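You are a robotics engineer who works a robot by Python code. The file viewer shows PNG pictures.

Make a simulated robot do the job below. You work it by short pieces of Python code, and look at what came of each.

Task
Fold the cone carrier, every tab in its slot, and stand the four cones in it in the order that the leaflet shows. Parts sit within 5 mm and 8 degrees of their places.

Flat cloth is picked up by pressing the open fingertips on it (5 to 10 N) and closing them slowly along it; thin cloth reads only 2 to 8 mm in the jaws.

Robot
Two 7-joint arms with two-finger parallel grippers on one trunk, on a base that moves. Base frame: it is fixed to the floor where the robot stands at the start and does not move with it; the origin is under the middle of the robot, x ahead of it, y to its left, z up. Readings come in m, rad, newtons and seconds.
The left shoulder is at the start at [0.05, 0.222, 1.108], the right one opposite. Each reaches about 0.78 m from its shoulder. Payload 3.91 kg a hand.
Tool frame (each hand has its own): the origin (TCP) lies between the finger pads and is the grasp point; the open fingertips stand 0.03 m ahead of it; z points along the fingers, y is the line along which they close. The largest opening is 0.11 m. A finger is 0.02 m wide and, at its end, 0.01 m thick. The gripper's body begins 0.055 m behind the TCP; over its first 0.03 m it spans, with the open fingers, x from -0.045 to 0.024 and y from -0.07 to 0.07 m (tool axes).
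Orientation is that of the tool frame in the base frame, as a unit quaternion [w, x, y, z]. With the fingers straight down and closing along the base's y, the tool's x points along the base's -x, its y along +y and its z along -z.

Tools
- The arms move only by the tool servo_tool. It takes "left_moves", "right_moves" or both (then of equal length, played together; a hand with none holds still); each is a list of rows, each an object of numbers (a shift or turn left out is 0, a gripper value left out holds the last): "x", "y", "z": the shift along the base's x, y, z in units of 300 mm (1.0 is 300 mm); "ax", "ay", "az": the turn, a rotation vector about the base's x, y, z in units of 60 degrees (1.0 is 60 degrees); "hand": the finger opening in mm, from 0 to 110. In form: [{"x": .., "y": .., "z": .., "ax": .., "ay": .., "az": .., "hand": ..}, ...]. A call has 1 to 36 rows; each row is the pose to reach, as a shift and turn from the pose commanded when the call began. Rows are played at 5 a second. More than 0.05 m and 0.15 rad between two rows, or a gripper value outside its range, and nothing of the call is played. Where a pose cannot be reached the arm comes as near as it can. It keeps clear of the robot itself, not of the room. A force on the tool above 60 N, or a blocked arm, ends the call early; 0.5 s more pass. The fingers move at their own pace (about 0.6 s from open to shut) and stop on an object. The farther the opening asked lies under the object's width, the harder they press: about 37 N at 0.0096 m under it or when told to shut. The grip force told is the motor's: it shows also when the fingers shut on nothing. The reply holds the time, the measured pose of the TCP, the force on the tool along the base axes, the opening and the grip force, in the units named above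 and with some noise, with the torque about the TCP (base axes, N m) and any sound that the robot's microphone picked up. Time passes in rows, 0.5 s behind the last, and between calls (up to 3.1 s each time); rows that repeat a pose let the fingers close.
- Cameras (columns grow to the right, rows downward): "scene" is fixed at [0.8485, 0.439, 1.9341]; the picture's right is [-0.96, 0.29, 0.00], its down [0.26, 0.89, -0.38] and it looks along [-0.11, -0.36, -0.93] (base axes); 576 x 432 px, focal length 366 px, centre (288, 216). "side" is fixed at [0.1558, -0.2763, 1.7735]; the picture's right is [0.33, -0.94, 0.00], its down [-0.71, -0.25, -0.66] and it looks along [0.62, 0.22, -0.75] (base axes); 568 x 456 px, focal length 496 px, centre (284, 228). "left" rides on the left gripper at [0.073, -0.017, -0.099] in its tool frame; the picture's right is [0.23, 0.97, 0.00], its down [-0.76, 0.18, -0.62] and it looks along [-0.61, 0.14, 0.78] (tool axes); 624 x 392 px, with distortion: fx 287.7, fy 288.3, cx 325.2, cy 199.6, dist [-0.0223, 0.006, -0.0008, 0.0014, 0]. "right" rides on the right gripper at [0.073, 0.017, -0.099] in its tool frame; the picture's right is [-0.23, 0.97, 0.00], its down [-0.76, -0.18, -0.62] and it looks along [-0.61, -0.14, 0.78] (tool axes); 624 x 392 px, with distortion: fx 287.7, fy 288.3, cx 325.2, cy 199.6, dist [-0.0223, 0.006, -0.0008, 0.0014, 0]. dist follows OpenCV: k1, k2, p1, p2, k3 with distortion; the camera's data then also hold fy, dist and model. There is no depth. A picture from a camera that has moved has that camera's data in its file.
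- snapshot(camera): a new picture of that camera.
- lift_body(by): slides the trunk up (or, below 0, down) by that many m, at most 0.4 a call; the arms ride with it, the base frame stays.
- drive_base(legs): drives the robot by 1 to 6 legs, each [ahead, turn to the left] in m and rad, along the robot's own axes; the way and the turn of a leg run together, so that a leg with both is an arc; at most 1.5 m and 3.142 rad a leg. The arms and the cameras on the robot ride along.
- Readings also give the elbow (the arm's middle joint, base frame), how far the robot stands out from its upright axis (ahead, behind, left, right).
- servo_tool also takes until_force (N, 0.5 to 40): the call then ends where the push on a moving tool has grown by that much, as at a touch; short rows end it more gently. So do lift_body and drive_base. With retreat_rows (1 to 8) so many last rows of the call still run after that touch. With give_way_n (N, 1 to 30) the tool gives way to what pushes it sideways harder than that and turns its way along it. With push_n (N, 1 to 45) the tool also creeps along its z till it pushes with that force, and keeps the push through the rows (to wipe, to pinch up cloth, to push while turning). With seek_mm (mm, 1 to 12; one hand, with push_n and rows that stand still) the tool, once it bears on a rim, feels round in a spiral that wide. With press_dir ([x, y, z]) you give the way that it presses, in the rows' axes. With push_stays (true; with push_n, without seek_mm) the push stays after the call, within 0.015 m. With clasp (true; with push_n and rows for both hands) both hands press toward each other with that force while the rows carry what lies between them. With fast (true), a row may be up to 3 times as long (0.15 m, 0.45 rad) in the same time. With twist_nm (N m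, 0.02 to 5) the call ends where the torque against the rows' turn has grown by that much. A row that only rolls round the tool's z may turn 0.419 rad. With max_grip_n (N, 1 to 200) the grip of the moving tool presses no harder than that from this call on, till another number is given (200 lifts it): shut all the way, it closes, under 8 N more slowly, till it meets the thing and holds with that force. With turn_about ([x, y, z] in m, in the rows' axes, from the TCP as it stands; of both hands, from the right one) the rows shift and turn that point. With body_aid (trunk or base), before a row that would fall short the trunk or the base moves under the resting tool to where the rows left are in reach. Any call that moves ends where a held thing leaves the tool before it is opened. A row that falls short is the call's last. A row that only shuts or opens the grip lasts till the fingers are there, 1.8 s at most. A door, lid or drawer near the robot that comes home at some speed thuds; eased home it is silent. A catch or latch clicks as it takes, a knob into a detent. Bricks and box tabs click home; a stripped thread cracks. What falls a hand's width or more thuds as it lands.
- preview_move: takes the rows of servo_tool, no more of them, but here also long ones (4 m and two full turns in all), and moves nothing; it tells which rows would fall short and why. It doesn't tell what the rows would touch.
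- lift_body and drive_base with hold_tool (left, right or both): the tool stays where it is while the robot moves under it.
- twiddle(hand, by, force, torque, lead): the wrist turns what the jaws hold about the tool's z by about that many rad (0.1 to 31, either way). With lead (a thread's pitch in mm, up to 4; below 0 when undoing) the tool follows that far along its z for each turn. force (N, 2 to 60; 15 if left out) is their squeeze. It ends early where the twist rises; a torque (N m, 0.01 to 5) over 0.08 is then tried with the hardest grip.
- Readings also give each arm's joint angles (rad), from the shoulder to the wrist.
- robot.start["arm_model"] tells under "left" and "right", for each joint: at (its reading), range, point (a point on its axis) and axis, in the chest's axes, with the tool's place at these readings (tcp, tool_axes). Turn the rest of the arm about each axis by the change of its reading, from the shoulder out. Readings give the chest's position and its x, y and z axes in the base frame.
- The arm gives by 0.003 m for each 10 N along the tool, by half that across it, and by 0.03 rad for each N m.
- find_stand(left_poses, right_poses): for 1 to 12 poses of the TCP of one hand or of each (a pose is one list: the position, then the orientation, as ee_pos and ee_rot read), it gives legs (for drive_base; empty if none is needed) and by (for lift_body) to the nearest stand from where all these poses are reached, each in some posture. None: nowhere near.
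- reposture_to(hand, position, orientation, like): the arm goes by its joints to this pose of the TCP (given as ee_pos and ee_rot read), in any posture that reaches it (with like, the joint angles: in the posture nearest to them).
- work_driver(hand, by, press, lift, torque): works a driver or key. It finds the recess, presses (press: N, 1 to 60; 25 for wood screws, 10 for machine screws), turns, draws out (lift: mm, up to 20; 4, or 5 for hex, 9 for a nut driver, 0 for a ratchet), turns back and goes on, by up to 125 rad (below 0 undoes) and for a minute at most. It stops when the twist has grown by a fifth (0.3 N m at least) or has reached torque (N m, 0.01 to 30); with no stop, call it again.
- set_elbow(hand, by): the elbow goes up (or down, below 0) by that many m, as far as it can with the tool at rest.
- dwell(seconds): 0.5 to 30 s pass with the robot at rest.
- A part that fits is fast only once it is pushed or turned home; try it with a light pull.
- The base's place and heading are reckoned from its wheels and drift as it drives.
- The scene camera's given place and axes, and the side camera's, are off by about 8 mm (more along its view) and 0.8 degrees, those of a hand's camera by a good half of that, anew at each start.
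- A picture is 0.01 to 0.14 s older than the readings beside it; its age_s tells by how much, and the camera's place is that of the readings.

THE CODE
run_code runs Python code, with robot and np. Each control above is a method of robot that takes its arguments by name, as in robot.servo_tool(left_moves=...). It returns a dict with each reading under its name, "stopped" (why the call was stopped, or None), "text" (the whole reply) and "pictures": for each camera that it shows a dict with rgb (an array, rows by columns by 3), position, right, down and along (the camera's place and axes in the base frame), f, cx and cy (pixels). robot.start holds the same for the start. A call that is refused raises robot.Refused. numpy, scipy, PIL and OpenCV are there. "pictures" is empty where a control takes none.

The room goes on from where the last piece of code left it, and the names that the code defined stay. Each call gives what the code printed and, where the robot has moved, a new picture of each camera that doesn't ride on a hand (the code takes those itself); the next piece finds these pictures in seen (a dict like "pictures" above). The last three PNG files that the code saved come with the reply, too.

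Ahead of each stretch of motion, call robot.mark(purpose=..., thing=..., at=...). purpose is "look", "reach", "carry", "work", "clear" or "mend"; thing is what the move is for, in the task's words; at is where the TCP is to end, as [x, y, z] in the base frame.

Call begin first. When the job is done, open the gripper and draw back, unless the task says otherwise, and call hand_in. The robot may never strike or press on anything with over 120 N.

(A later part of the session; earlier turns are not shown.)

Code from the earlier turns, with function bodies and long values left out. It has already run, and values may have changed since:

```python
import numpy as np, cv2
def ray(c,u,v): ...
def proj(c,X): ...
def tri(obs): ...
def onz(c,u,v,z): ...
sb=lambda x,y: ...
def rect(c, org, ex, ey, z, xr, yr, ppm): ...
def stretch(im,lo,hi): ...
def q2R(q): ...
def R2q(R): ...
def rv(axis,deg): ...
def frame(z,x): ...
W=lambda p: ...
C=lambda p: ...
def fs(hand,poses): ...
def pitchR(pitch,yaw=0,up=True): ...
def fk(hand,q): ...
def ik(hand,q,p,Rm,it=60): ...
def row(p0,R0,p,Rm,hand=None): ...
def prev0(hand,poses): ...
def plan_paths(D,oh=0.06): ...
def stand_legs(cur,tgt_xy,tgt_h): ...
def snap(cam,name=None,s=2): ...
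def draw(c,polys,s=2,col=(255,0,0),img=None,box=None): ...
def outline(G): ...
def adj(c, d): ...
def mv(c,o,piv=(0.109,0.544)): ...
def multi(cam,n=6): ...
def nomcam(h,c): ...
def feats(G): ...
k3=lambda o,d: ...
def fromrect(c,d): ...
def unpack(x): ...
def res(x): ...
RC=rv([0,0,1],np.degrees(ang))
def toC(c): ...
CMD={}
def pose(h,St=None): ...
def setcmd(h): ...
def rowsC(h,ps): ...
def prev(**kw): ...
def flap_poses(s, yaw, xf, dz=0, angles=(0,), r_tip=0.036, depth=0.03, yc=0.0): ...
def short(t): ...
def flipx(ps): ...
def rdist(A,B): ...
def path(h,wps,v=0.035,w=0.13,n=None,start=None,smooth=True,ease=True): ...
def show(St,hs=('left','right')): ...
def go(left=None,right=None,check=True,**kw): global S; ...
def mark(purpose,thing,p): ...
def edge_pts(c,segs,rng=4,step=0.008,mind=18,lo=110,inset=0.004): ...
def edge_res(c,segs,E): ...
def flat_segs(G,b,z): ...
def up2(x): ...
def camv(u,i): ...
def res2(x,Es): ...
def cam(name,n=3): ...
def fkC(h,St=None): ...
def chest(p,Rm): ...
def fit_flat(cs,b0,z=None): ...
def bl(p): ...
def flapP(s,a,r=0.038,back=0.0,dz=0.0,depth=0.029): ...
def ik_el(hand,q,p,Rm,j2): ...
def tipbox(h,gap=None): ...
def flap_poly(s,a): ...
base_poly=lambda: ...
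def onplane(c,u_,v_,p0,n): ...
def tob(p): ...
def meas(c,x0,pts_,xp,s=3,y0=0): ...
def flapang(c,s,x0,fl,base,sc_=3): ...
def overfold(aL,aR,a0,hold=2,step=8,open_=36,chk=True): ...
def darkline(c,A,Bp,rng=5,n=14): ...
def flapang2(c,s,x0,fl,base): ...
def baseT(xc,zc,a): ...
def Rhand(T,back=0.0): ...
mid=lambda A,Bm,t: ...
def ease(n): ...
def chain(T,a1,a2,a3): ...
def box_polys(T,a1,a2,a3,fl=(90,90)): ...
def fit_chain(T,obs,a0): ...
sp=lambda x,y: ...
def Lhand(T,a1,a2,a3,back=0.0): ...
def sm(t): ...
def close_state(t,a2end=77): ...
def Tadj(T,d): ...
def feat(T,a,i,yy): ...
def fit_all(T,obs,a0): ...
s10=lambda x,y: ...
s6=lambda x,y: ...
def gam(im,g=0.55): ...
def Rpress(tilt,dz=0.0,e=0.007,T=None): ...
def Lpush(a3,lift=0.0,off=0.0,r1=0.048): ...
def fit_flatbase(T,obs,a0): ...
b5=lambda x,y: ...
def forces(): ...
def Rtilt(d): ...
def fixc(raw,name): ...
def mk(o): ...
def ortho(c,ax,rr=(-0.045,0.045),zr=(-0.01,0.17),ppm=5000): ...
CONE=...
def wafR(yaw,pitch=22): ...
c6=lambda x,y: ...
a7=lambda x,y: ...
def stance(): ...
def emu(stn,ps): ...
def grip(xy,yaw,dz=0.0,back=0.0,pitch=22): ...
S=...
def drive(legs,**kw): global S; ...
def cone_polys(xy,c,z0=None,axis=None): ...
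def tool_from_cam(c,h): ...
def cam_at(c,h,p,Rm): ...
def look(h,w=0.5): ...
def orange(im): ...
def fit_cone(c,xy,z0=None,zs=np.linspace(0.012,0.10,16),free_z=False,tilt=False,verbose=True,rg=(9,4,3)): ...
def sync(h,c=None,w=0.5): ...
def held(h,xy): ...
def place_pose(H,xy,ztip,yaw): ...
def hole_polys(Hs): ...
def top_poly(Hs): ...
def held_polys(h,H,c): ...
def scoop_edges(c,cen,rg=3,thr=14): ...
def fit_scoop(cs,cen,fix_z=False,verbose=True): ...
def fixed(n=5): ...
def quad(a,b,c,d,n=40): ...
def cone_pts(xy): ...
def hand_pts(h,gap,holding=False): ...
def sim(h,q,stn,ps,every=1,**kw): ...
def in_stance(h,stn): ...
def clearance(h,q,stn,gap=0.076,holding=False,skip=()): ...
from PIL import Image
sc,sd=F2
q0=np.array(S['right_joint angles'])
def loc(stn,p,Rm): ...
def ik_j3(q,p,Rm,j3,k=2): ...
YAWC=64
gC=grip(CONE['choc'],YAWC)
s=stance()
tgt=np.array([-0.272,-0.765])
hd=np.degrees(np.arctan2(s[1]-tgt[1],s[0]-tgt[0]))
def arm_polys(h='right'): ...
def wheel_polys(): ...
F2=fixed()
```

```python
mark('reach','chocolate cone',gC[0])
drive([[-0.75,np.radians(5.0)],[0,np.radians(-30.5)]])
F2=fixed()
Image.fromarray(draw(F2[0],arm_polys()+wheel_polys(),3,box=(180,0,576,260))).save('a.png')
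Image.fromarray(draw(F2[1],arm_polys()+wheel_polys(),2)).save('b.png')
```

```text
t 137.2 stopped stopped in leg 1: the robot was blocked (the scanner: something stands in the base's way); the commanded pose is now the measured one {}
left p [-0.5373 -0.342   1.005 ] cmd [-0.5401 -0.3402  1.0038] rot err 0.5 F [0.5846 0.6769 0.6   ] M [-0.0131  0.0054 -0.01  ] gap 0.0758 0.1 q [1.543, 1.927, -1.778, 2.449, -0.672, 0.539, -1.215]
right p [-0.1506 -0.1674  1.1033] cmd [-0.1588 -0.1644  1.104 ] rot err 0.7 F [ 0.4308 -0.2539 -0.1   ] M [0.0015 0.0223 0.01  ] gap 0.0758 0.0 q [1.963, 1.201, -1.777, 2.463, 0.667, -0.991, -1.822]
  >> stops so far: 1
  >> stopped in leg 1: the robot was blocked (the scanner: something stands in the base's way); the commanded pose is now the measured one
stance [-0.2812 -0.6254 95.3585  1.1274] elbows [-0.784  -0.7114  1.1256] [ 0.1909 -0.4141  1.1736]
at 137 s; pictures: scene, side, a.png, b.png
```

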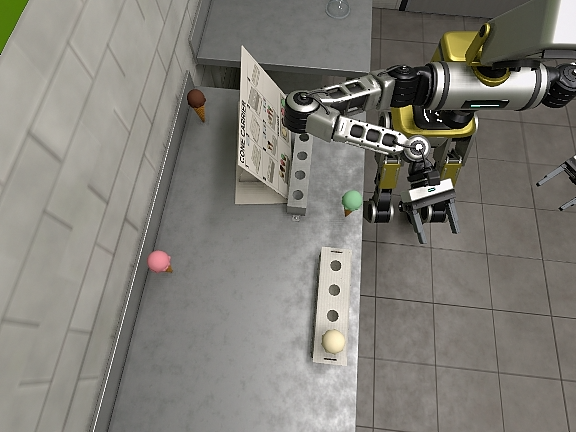

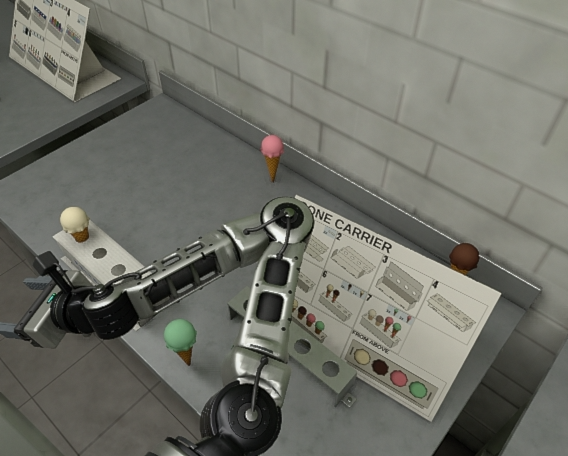

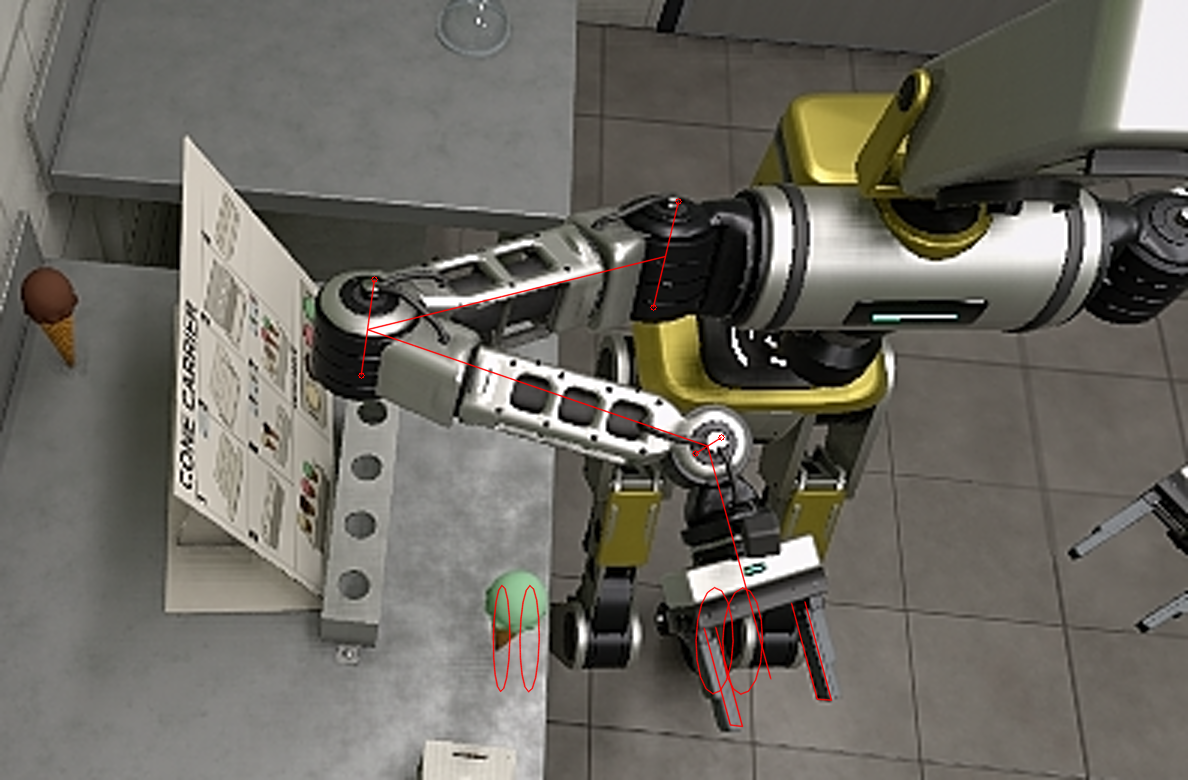

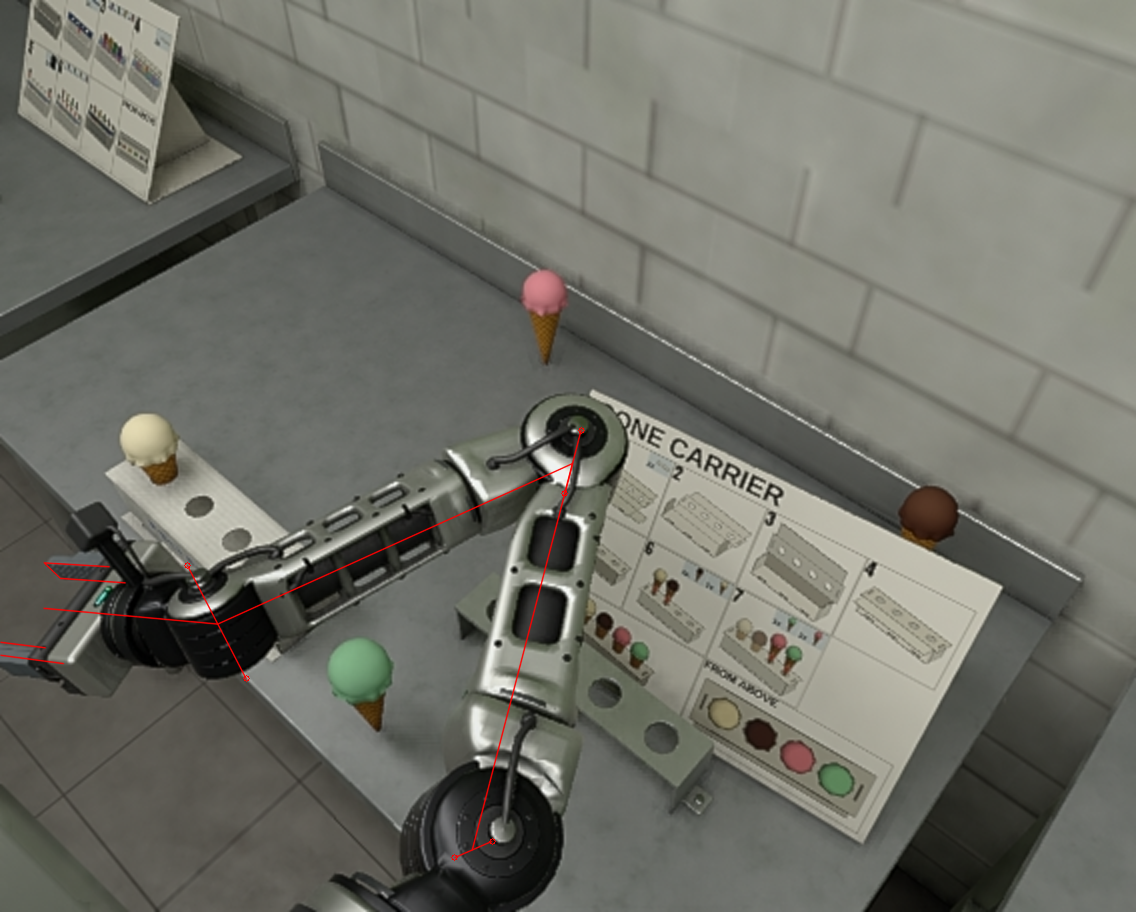

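```python
for stn in ((-0.297,-0.757,68.4,1.126),(-0.297,-0.757,68.4,1.06),(-0.276,-0.618,75,1.10)):
    print('stance',stn)
    for nm,(p,Rm) in (('top',(np.array([0.49,-0.765,stn[3]+0.06]),wafR(60))),('mid',(np.array([0.515,-0.72,0.99]),wafR(60))),('grip',grip(CONE['choc'],60))):
        for j3 in (-1.4,-1.78,-2.2):
            q,e=ik_j3([1.5,1.9,-1.8,1.0,-0.3,0.6,-1.3],*loc(stn,p,Rm),j3,2)
            c,el=clearance('right',q,stn,gap=0.07,skip=('choc','wall'))
            print(' ',nm,q.round(2),'e%.4f'%e,el.round(2),c)
print(fs('right',[gC]))
```

```text
stance (-0.297, -0.757, 68.4, 1.126)
  top [ 2.39  1.88 -1.4   1.19 -1.51  1.36 -0.61] e0.0000 [ 0.18 -0.95  1.08] hand-leaf 116 upper-glass 128 fore-glass 140
  top [ 3.14  1.88 -1.78  1.19 -1.84  1.59 -0.64] e0.0000 [ 0.2  -0.89  1.05] hand-leaf 116 upper-top2 133 fore-top2 145
  top [ 4.3   2.07 -2.13  1.17 -2.64  1.97 -0.94] e0.0078 [ 0.22 -0.78  1.08] upper-leaf 116 hand-leaf 119 fore-leaf 127
  mid [ 0.65  1.91 -1.4   1.18  0.61  0.65 -1.91] e0.0000 [ 0.18 -0.94  1.19] hand-leaf 37 wrist-leaf 70 fore-leaf 110
  mid [ 1.51  1.91 -1.78  1.18 -0.21  0.6  -1.43] e0.0000 [ 0.16 -0.97  1.13] hand-leaf 37 wrist-leaf 70 upper-glass 108
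  mid [ 2.6   2.08 -2.08  1.15 -1.28  0.92 -0.95] e0.0140 [ 0.16 -0.95  1.01] hand-leaf 38 wrist-leaf 70 upper-top2 91
  grip [ 0.81  1.44 -1.4   0.75  0.38  0.59 -1.83] e0.0000 [ 0.22 -0.86  1.09] hand-leaf 22 fore-leaf 32 wrist-leaf 38
  grip [ 1.09  1.44 -1.78  0.75  0.53  0.61 -1.89] e0.0000 [ 0.22 -0.85  1.09] hand-leaf 22 fore-leaf 30 wrist-leaf 38
  grip [ 1.39  1.42 -2.2   0.75  0.71  0.64 -1.96] e0.0000 [ 0.22 -0.85  1.1 ] hand-leaf 22 fore-leaf 28 wrist-leaf 38
stance (-0.297, -0.757, 68.4, 1.06)
  top [ 2.39  1.88 -1.4   1.19 -1.51  1.36 -0.61] e0.0000 [ 0.18 -0.95  1.01] hand-leaf 66 upper-top2 91 fore-top2 103
  top [ 3.14  1.88 -1.78  1.19 -1.84  1.59 -0.64] e0.0000 [ 0.2  -0.89  0.99] hand-leaf 66 upper-top2 68 fore-top2 80
  top [ 4.3   2.07 -2.13  1.17 -2.64  1.97 -0.94] e0.0078 [ 0.22 -0.78  1.02] hand-leaf 69 upper-leaf 84 fore-leaf 96
  mid [ 1.13  1.96 -1.4   1.2  -0.19  0.63 -1.31] e0.0000 [ 0.16 -0.97  1.1 ] hand-leaf 37 wrist-leaf 70 upper-glass 100
  mid [ 2.15  1.97 -1.78  1.2  -1.1   0.87 -0.85] e0.0000 [ 0.16 -0.97  1.  ] hand-leaf 37 wrist-leaf 70 upper-top2 84
  mid [ 3.16  2.1  -2.01  1.17 -1.82  1.32 -0.8 ] e0.0211 [ 0.18 -0.88  0.93] upper-top2 6 fore-top2 18 hand-leaf 36
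  grip [ 0.99  1.57 -1.4   0.9   0.04  0.53 -1.55] e0.0000 [ 0.21 -0.88  1.05] hand-leaf 22 wrist-leaf 38 fore-leaf 39
  grip [ 1.37  1.57 -1.78  0.9   0.04  0.53 -1.55] e0.0000 [ 0.21 -0.88  1.05] hand-leaf 22 wrist-leaf 38 fore-leaf 39
  grip [ 1.79  1.57 -2.2   0.9   0.05  0.53 -1.55] e0.0000 [ 0.21 -0.88  1.05] hand-leaf 22 wrist-leaf 38 fore-leaf 39
stance (-0.276, -0.618, 75, 1.1)
  top [ 1.08  2.36 -1.4   0.83 -0.05  1.28 -1.34] e0.0000 [ 0.12 -0.85  1.2 ] hand-leaf 95 wrist-leaf 155 fore-leaf 205
  top [ 0.68  2.35 -1.78  0.83  0.68  1.37 -1.63] e0.0000 [ 0.14 -0.81  1.25] hand-leaf 95 wrist-leaf 155 fore-leaf 205
  top [ 0.23  2.22 -2.2   0.83  1.44  1.66 -1.79] e0.0000 [ 0.18 -0.74  1.26] hand-leaf 95 wrist-leaf 155 fore-leaf 190
  mid [ 2.26  2.26 -1.4   0.97 -1.27  1.33 -1.15] e0.0000 [ 0.15 -0.82  0.99] hand-leaf 37 wrist-leaf 70 upper-top2 76
  mid [ 1.46  2.25 -1.78  0.97 -0.1   1.01 -1.57] e0.0000 [ 0.14 -0.85  1.11] hand-leaf 37 wrist-leaf 70 fore-leaf 106
  mid [ 0.33  1.96 -2.13  0.92  1.43  1.43 -2.09] e0.0094 [ 0.21 -0.74  1.19] hand-leaf 43 wrist-leaf 76 fore-leaf 82
  grip [-0.35  1.75 -1.4   0.86  1.58  1.22 -2.17] e0.0000 [ 0.24 -0.69  1.13] fore-leaf -25 hand-leaf 22 wrist-leaf 38
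  grip [ 0.3   1.75 -1.78  0.86  1.32  1.11 -2.16] e0.0000 [ 0.23 -0.72  1.13] fore-leaf -15 hand-leaf 22 wrist-leaf 38
  grip [ 1.66  1.95 -2.2   0.86  0.21  0.83 -1.81] e0.0000 [ 0.2  -0.79  1.08] fore-leaf 11 hand-leaf 22 wrist-leaf 38
{'stopped': None, 'text': 'legs: None\nby: None', 'legs': None, 'by': None}
at 137 s; pictures: scene, side
```

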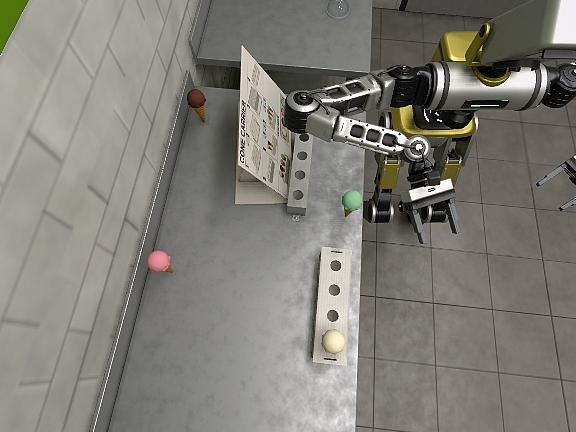

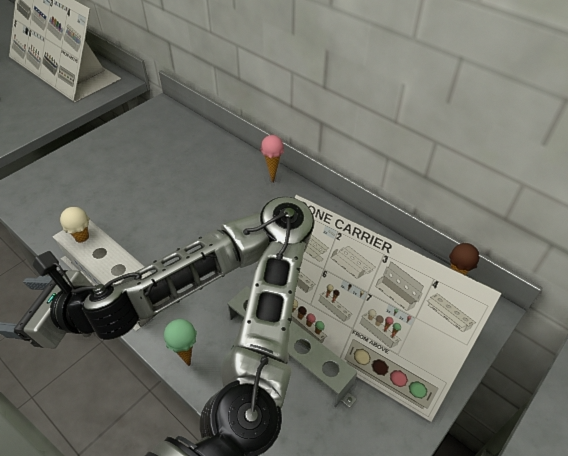

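```python
mark('reach','chocolate cone',gC[0])
drive([[-0.17,np.radians(-25.0)]])
F2=fixed()
Image.fromarray(draw(F2[0],arm_polys()+wheel_polys(),3,box=(180,0,576,260))).save('a.png')
Image.fromarray(draw(F2[1],arm_polys()+wheel_polys(),2)).save('b.png')
```

```text
t 139.3 stopped stopped in leg 1: the robot was blocked (the scanner: something stands in the base's way); the commanded pose is now the measured one {}
left p [-0.5358 -0.3422  1.0053] cmd [-0.5345 -0.3371  1.0038] rot err 0.7 F [ 0.6384 -0.4923 -0.3   ] M [0.0277 0.0115 0.02  ] gap 0.0758 0.1 q [1.543, 1.927, -1.778, 2.449, -0.672, 0.539, -1.215]
right p [-0.1483 -0.1681  1.1037] cmd [-0.153  -0.1617  1.104 ] rot err 0.9 F [-0.1923  0.4615 -0.7   ] M [-0.0015 -0.0223 -0.01  ] gap 0.0758 0.0 q [1.963, 1.201, -1.777, 2.463, 0.667, -0.991, -1.822]
  >> stops so far: 2
  >> stopped in leg 1: the robot was blocked (the scanner: something stands in the base's way); the commanded pose is now the measured one
stance [-0.2806 -0.6271 95.1592  1.1271] elbows [-0.7847 -0.7079  1.1244] [ 0.1934 -0.4161  1.1727]
at 139 s; pictures: scene, side, a.png, b.png
```

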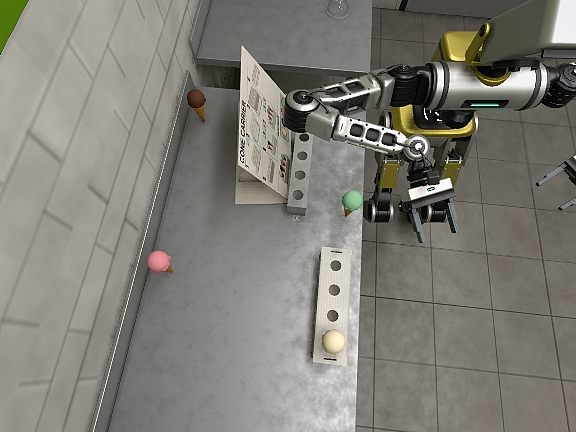

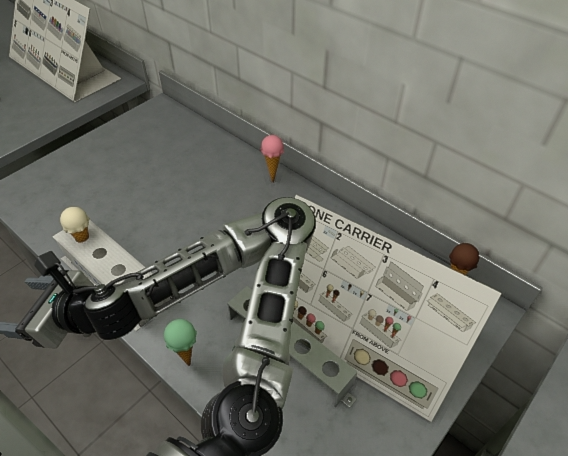

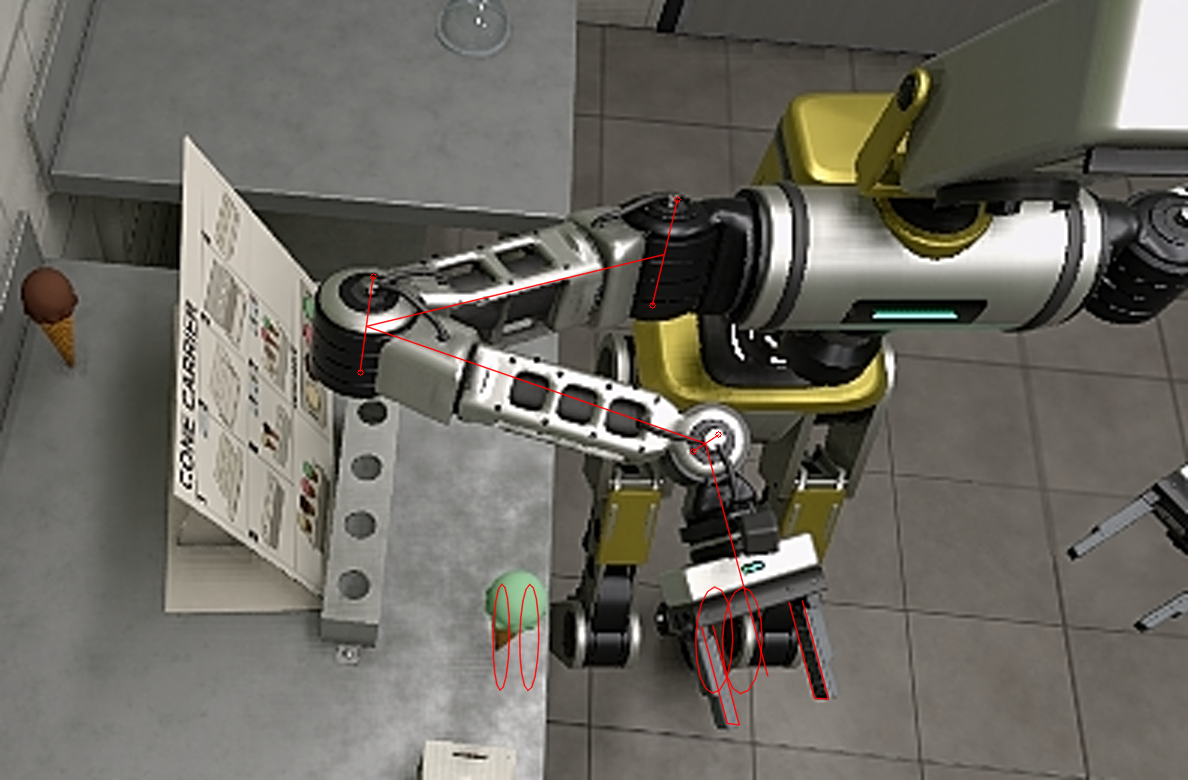

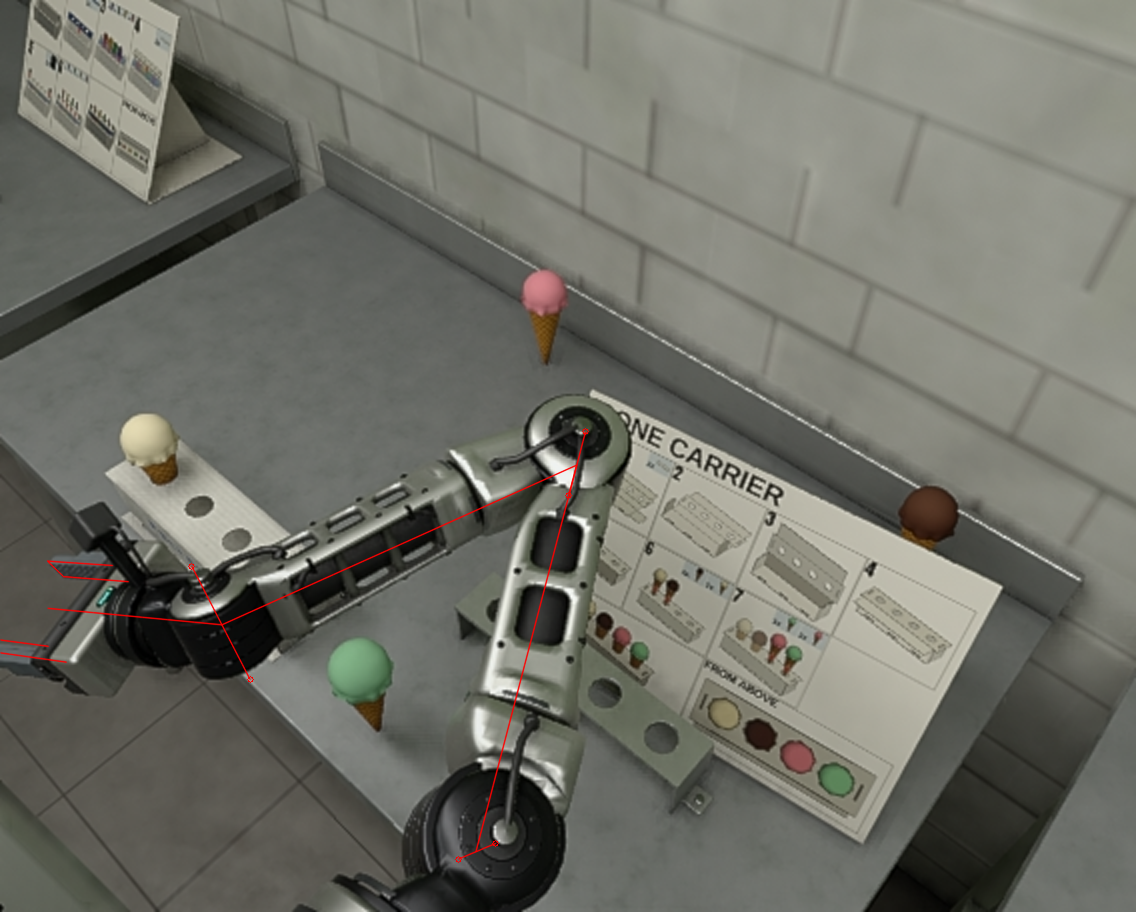

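```python
mark('mend','chocolate cone',gC[0])
drive([[0,np.radians(-26.0)]])
```

```text
t 141.1 stopped None {}
left p [-0.3874 -0.2608  1.0053] cmd [-0.3861 -0.2532  1.0038] rot err 0.5 F [0.1462 0.1692 0.    ] M [-0.0031 -0.0446 -0.01  ] gap 0.0758 0.0 q [1.541, 1.927, -1.777, 2.45, -0.674, 0.538, -1.213]
right p [ 0.0372 -0.2699  1.104 ] cmd [ 0.0336 -0.2607  1.104 ] rot err 0.5 F [ 0.3923 -0.1616 -0.3   ] M [-0.0054 -0.0131  0.02  ] gap 0.0758 0.0 q [1.963, 1.203, -1.775, 2.463, 0.667, -0.991, -1.824]
  >> stops so far: 2
stance [-0.2808 -0.6271 69.5949  1.1271] elbows [-0.7694 -0.4836  1.1243] [ 0.2388 -0.6411  1.1712]
at 141 s; pictures: scene, side
```

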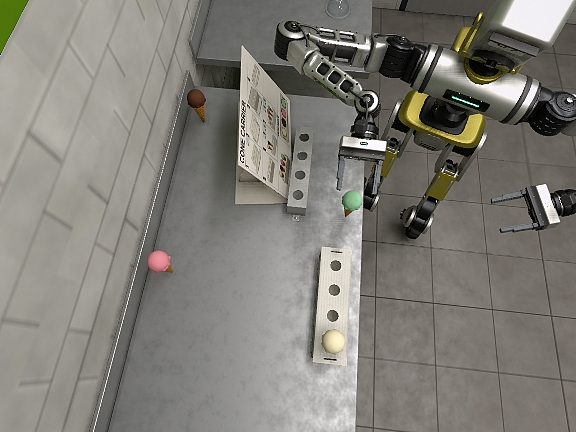

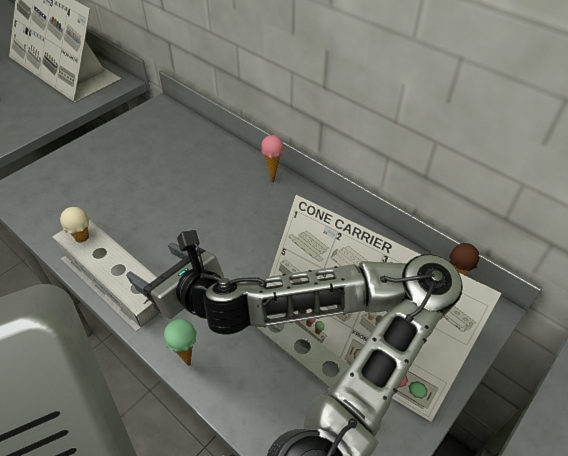

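```python
mark('reach','chocolate cone',gC[0])
drive([[-0.18,np.radians(20.0)],[0,np.radians(-17.0)]])
F2=fixed()
Image.fromarray(draw(F2[0],arm_polys()+wheel_polys(),3,box=(180,0,576,260))).save('a.png')
Image.fromarray(draw(F2[1],arm_polys()+wheel_polys(),2)).save('b.png')
```

```text
t 143.8 stopped None {}
left p [-0.4392 -0.4472  1.0057] cmd [-0.4416 -0.4424  1.0038] rot err 0.6 F [ 0.6077  0.3615 -0.8   ] M [ 0.0223 -0.0015 -0.02  ] gap 0.0758 0.2 q [1.539, 1.927, -1.777, 2.45, -0.672, 0.538, -1.215]
right p [-0.0149 -0.4358  1.1025] cmd [-0.022  -0.4285  1.104 ] rot err 0.8 F [ 0.1923 -0.4615 -0.3   ] M [ 0.0038 -0.0092  0.    ] gap 0.0758 0.1 q [1.963, 1.203, -1.773, 2.463, 0.668, -0.991, -1.824]
  >> stops so far: 2
stance [-0.3143 -0.8093 72.4158  1.1275] elbows [-0.8067 -0.6879  1.1278] [ 0.2072 -0.7953  1.1723]
at 144 s; pictures: scene, side, a.png, b.png
```

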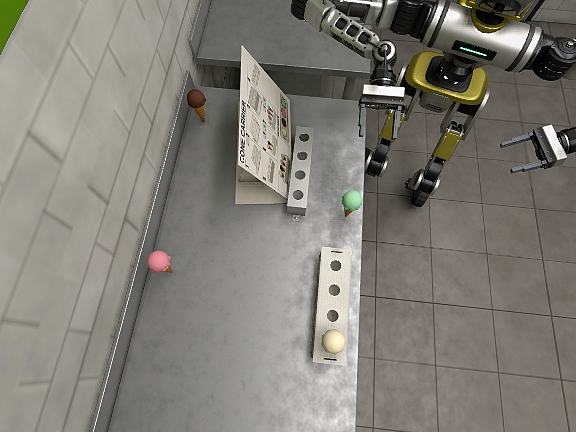

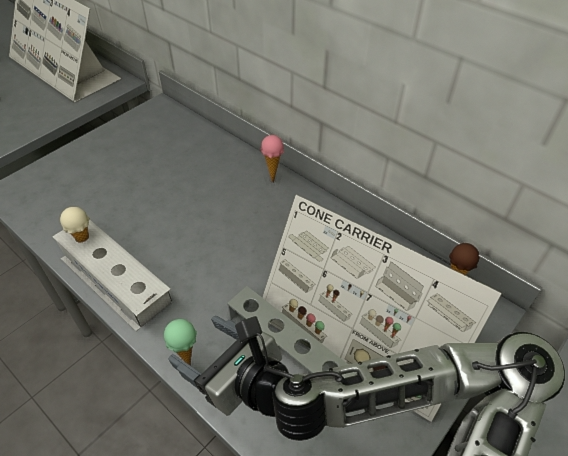

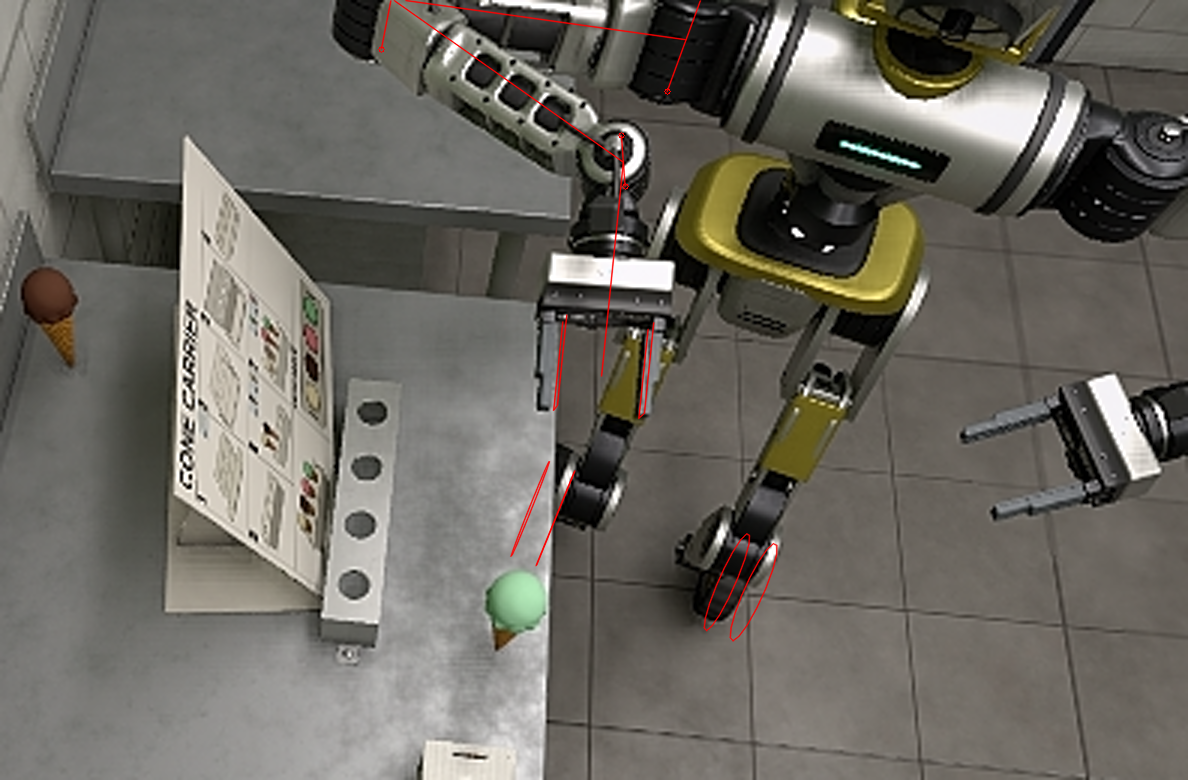

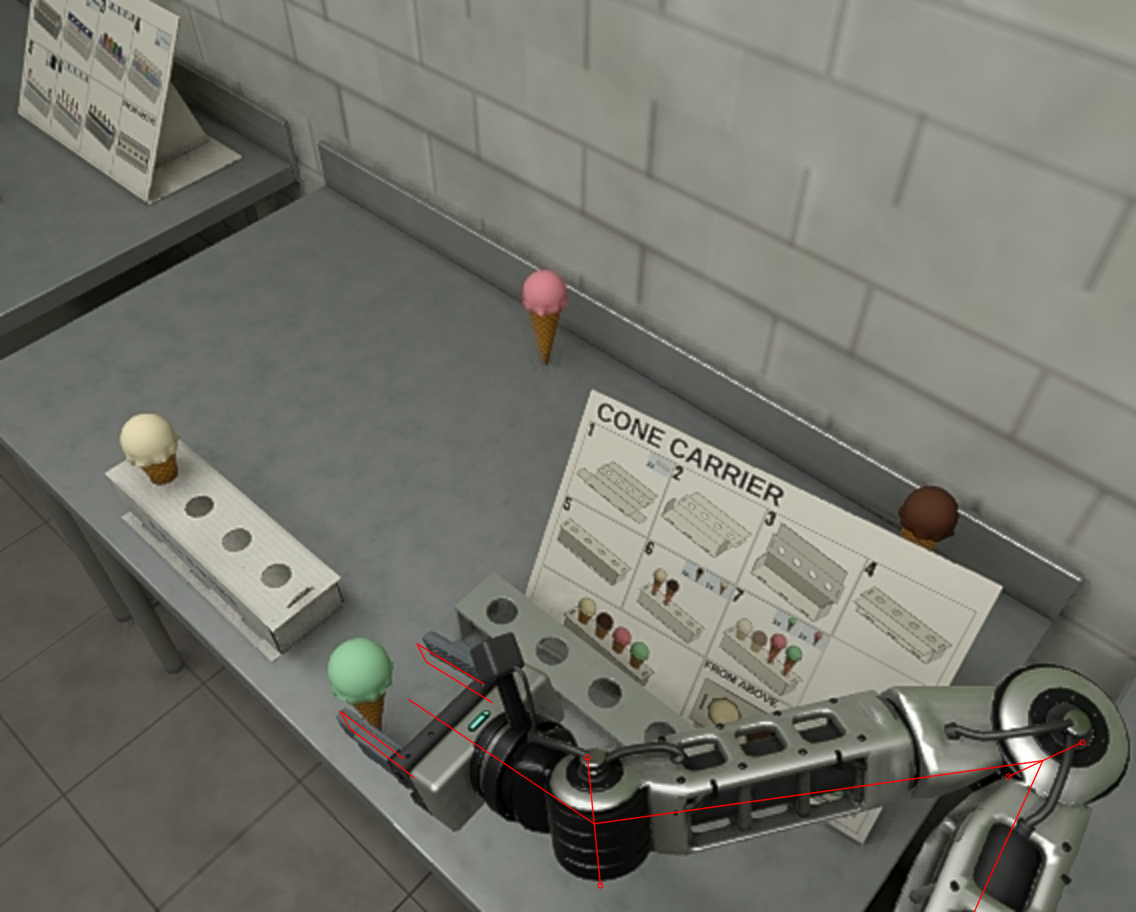

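```python
h='right'
for k in CMD: CMD[k]=pose(k)
c=look(h); x=fit_cone(c,CONE['mint']+np.array([-0.005,-0.003]) if isinstance(CONE['mint'],np.ndarray) else np.array(CONE['mint'])+[-0.005,-0.003]); print('offset odo-true',x[:2]-CONE['mint'])
Image.fromarray(draw(c,cone_polys(x,c)+hole_polys() if False else cone_polys(x,c),2)).save('a.png')
q0=np.array(S['right_joint angles']); st0=stance(); st0[0]+=0.005
for zc in (1.127,1.06):
    stn=np.r_[st0[:3],zc]; print('stance',stn)
    for nm,(p,Rm) in (('top',(np.array([0.49,-0.765,zc+0.04]),wafR(60))),('mid',(np.array([0.515,-0.72,0.99]),wafR(60))),('grip',grip(CONE['choc'],60))):
        for j3 in (-1.4,-1.78):
            q,e=ik_j3([1.5,1.9,-1.8,1.0,-0.3,0.6,-1.3],*loc(stn,p,Rm),j3,2)
            c_,el=clearance('right',q,stn,gap=0.07,skip=('choc','wall'))
            print(' ',nm,q.round(2),'e%.4f'%e,el.round(2),c_)
stn=st0
q1,e=ik_j3([1.5,1.9,-1.8,1.0,-0.3,0.6,-1.3],*loc(stn,np.array([0.49,-0.765,1.15]),wafR(60)),1.35,0)
Rz=rv([0,0,1],stn[2])
for s in np.linspace(0,1,9):
    q=q0+(q1-q0)*s; t,Rt,_,_=fk('right',q); c_,el=clearance('right',q,stn)
    print('   ',(Rz@t+[stn[0],stn[1],stn[3]]).round(3),(Rz@Rt[:,2]).round(2),q.round(2),el.round(2),c_)
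```

```text
cone fit [ 0.0215 -0.2933  0.7997  0.      0.    ] n 23 rms 0.1
offset odo-true [-0.0035  0.0016]
stance [-0.3093 -0.8093 72.4158  1.127 ]
  top [ 2.25  1.92 -1.4   1.21 -1.46  1.22 -0.6 ] e0.0000 [ 0.17 -0.98  1.08] upper-glass 94 hand-leaf 100 fore-glass 106
  top [ 3.11  1.93 -1.78  1.21 -1.89  1.52 -0.63] e0.0000 [ 0.19 -0.91  1.04] hand-leaf 100 upper-top2 121 fore-top2 133
  mid [ 0.67  1.88 -1.4   1.13  0.6   0.6  -1.88] e0.0000 [ 0.18 -0.96  1.19] hand-leaf 37 wrist-leaf 70 fore-leaf 110
  mid [ 1.49  1.89 -1.78  1.13 -0.19  0.55 -1.41] e0.0000 [ 0.17 -0.99  1.13] hand-leaf 37 wrist-leaf 70 upper-glass 98
  grip [ 0.84  1.36 -1.4   0.58  0.32  0.61 -1.75] e0.0000 [ 0.21 -0.86  1.08] hand-leaf 22 fore-leaf 31 wrist-leaf 38
  grip [ 1.06  1.36 -1.78  0.58  0.54  0.63 -1.83] e0.0000 [ 0.21 -0.85  1.08] hand-leaf 22 fore-leaf 29 wrist-leaf 38
stance [-0.3093 -0.8093 72.4158  1.06  ]
  top [ 2.25  1.92 -1.4   1.21 -1.46  1.22 -0.6 ] e0.0000 [ 0.17 -0.98  1.01] hand-leaf 54 upper-top2 90 upper-glass 94
  top [ 3.11  1.93 -1.78  1.21 -1.89  1.52 -0.63] e0.0000 [ 0.19 -0.91  0.97] hand-leaf 54 upper-top2 55 fore-top2 67
  mid [ 1.15  1.93 -1.4   1.16 -0.25  0.59 -1.24] e0.0000 [ 0.17 -0.99  1.1 ] hand-leaf 37 wrist-leaf 70 upper-glass 86
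  mid [ 2.12  1.94 -1.78  1.16 -1.11  0.81 -0.82] e0.0000 [ 0.17 -0.99  1.01] hand-leaf 37 wrist-leaf 70 upper-glass 87
  grip [ 1.02  1.51 -1.4   0.77 -0.02  0.54 -1.49] e0.0000 [ 0.21 -0.89  1.04] hand-leaf 22 wrist-leaf 38 fore-leaf 39
  grip [ 1.35  1.51 -1.78  0.77  0.07  0.54 -1.53] e0.0000 [ 0.21 -0.88  1.05] hand-leaf 22 wrist-leaf 38 fore-leaf 39
    [-0.009 -0.436  1.105] [ 0.    0.93 -0.37] [ 1.96  1.2  -1.77  2.46  0.67 -0.99 -1.82] [ 0.21 -0.8   1.17] hand-mint 166 upper-leaf 175 fore-leaf 187
    [ 0.053 -0.406  1.15 ] [ 0.04  0.99 -0.16] [ 1.89  1.31 -1.7   2.31  0.49 -0.76 -1.7 ] [ 0.21 -0.83  1.15] upper-leaf 175 fore-leaf 187 hand-mint 198
    [ 0.128 -0.4    1.185] [0.09 1.   0.02] [ 1.81  1.42 -1.63  2.16  0.31 -0.54 -1.58] [ 0.21 -0.86  1.14] upper-leaf 185 fore-leaf 191 hand-leaf 198
    [ 0.205 -0.417  1.206] [0.13 0.98 0.13] [ 1.73  1.52 -1.56  2.    0.13 -0.31 -1.45] [ 0.21 -0.89  1.13] hand-leaf 144 wrist-leaf 179 fore-leaf 180
    [ 0.279 -0.452  1.211] [0.17 0.97 0.17] [ 1.66  1.63 -1.48  1.85 -0.04 -0.08 -1.33] [ 0.2  -0.92  1.13] hand-leaf 105 wrist-leaf 129 fore-leaf 136
    [ 0.347 -0.503  1.204] [0.21 0.97 0.13] [ 1.58  1.74 -1.41  1.69 -0.22  0.14 -1.21] [ 0.19 -0.95  1.13] hand-leaf 87 wrist-leaf 93 fore-leaf 98
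    [ 0.407 -0.572  1.187] [0.27 0.96 0.01] [ 1.5   1.85 -1.34  1.54 -0.4   0.37 -1.08] [ 0.18 -0.98  1.14] wrist-leaf 75 hand-leaf 75 fore-leaf 86
    [ 0.457 -0.659  1.167] [ 0.36  0.92 -0.17] [ 1.43  1.95 -1.27  1.39 -0.58  0.6  -0.96] [ 0.16 -1.    1.15] hand-leaf 67 wrist-leaf 84 upper-glass 91
    [ 0.49  -0.765  1.15 ] [ 0.46  0.8  -0.37] [ 1.35  2.06 -1.19  1.23 -0.76  0.83 -0.83] [ 0.14 -1.02  1.16] upper-glass 78 hand-wall 80 hand-leaf 85
at 144 s; pictures: a.png
```

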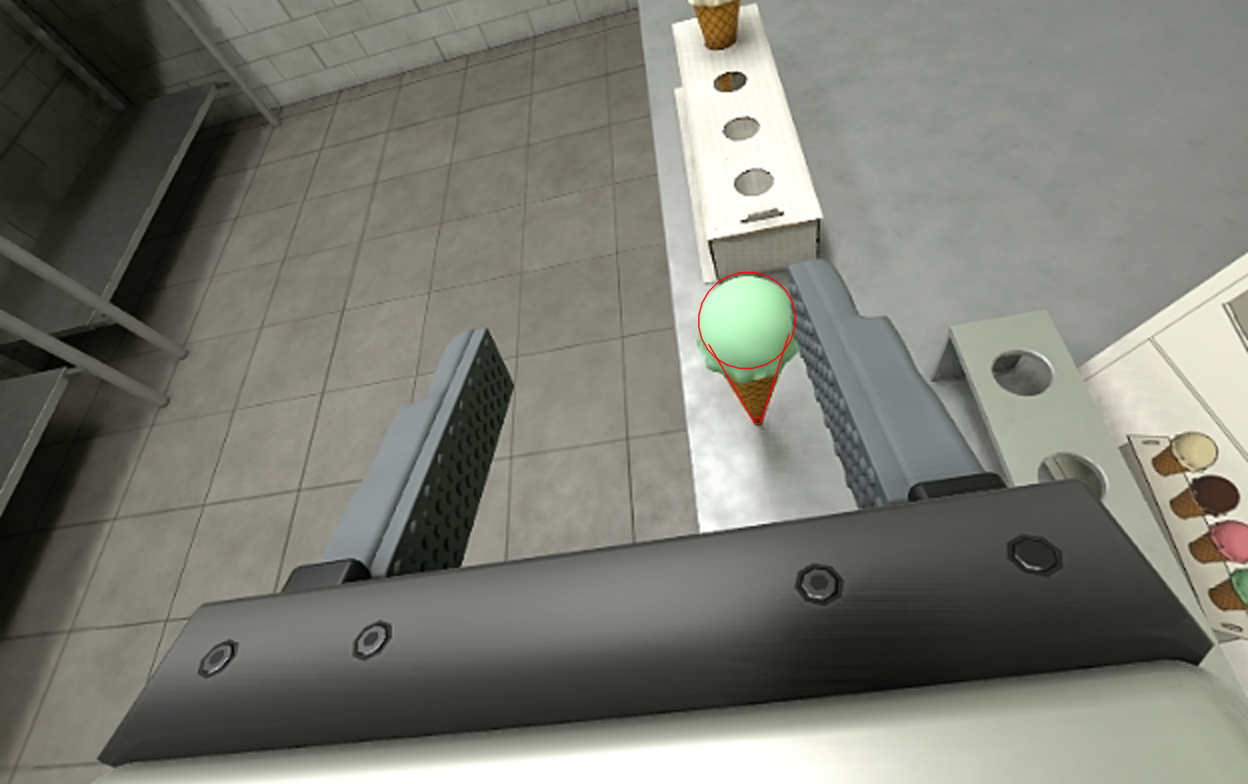

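```python
print('shelf legs',onz(c,165/2,403/2,0).round(2),onz(c,183/2,355/2,0).round(2),onz(c,275/2,122/2,0).round(2))
YAWC=60; gC=grip(CONE['choc'],YAWC)
pT=np.array([0.488,-0.763,1.16]); RT=wafR(YAWC)
q1,e=ik_j3([1.5,1.9,-1.8,1.0,-0.3,0.6,-1.3],*loc(stance(),pT,RT),1.4,0); print(q1,e)
mark('reach','chocolate cone',gC[0])
S=robot.reposture_to(hand='right',position=[float(t) for t in W(pT)],orientation=[float(t) for t in R2q(RC@RT)],like=[float(t) for t in q1])
CMD[h]=(pT,RT); show(S); print(stance(),C(S['right_elbow']))
c=look(h); x=fit_cone(c,np.array(CONE['choc'])+[-0.003,0.002],zs=np.linspace(0.012,0.075,12)); print('offset',x[:2]-CONE['choc'])
Image.fromarray(draw(c,cone_polys(x,c),2)).save('a.png')
```

```text
shelf legs [-1.73  0.53  0.  ] [-1.74  0.71  0.  ] [-1.73  1.96  0.  ]
[ 1.4     2.0278 -1.157   1.2017 -0.8498  0.877  -0.7817] 3.8263595548473505e-11
t 146.8 stopped None {}
left p [-0.439  -0.4471  1.0057] cmd [-0.4392 -0.4472  1.0057] rot err 0.1 F [-0.8077 -0.6615  0.8   ] M [-0.0131  0.0054  0.02  ] gap 0.0758 0.1 q [1.539, 1.923, -1.791, 2.447, -0.67, 0.531, -1.23]
right p [ 0.4888 -0.7623  1.1605] cmd [ 0.488 -0.763  1.16 ] rot err 0.2 F [ 0.0923  0.0385 -0.1   ] M [ 0.0277  0.0115 -0.01  ] gap 0.0758 0.1 q [1.388, 2.033, -1.166, 1.201, -0.822, 0.867, -0.799]
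  >> stops so far: 2
[-0.3152 -0.8081 72.3915  1.1289] [ 0.1393 -1.0171  1.1581]
cone fit [ 0.5521 -0.6172  0.7997  0.      0.    ] n 24 rms 0.19
offset [-0.0064 -0.0076]
at 147 s; pictures: scene, side, a.png
```

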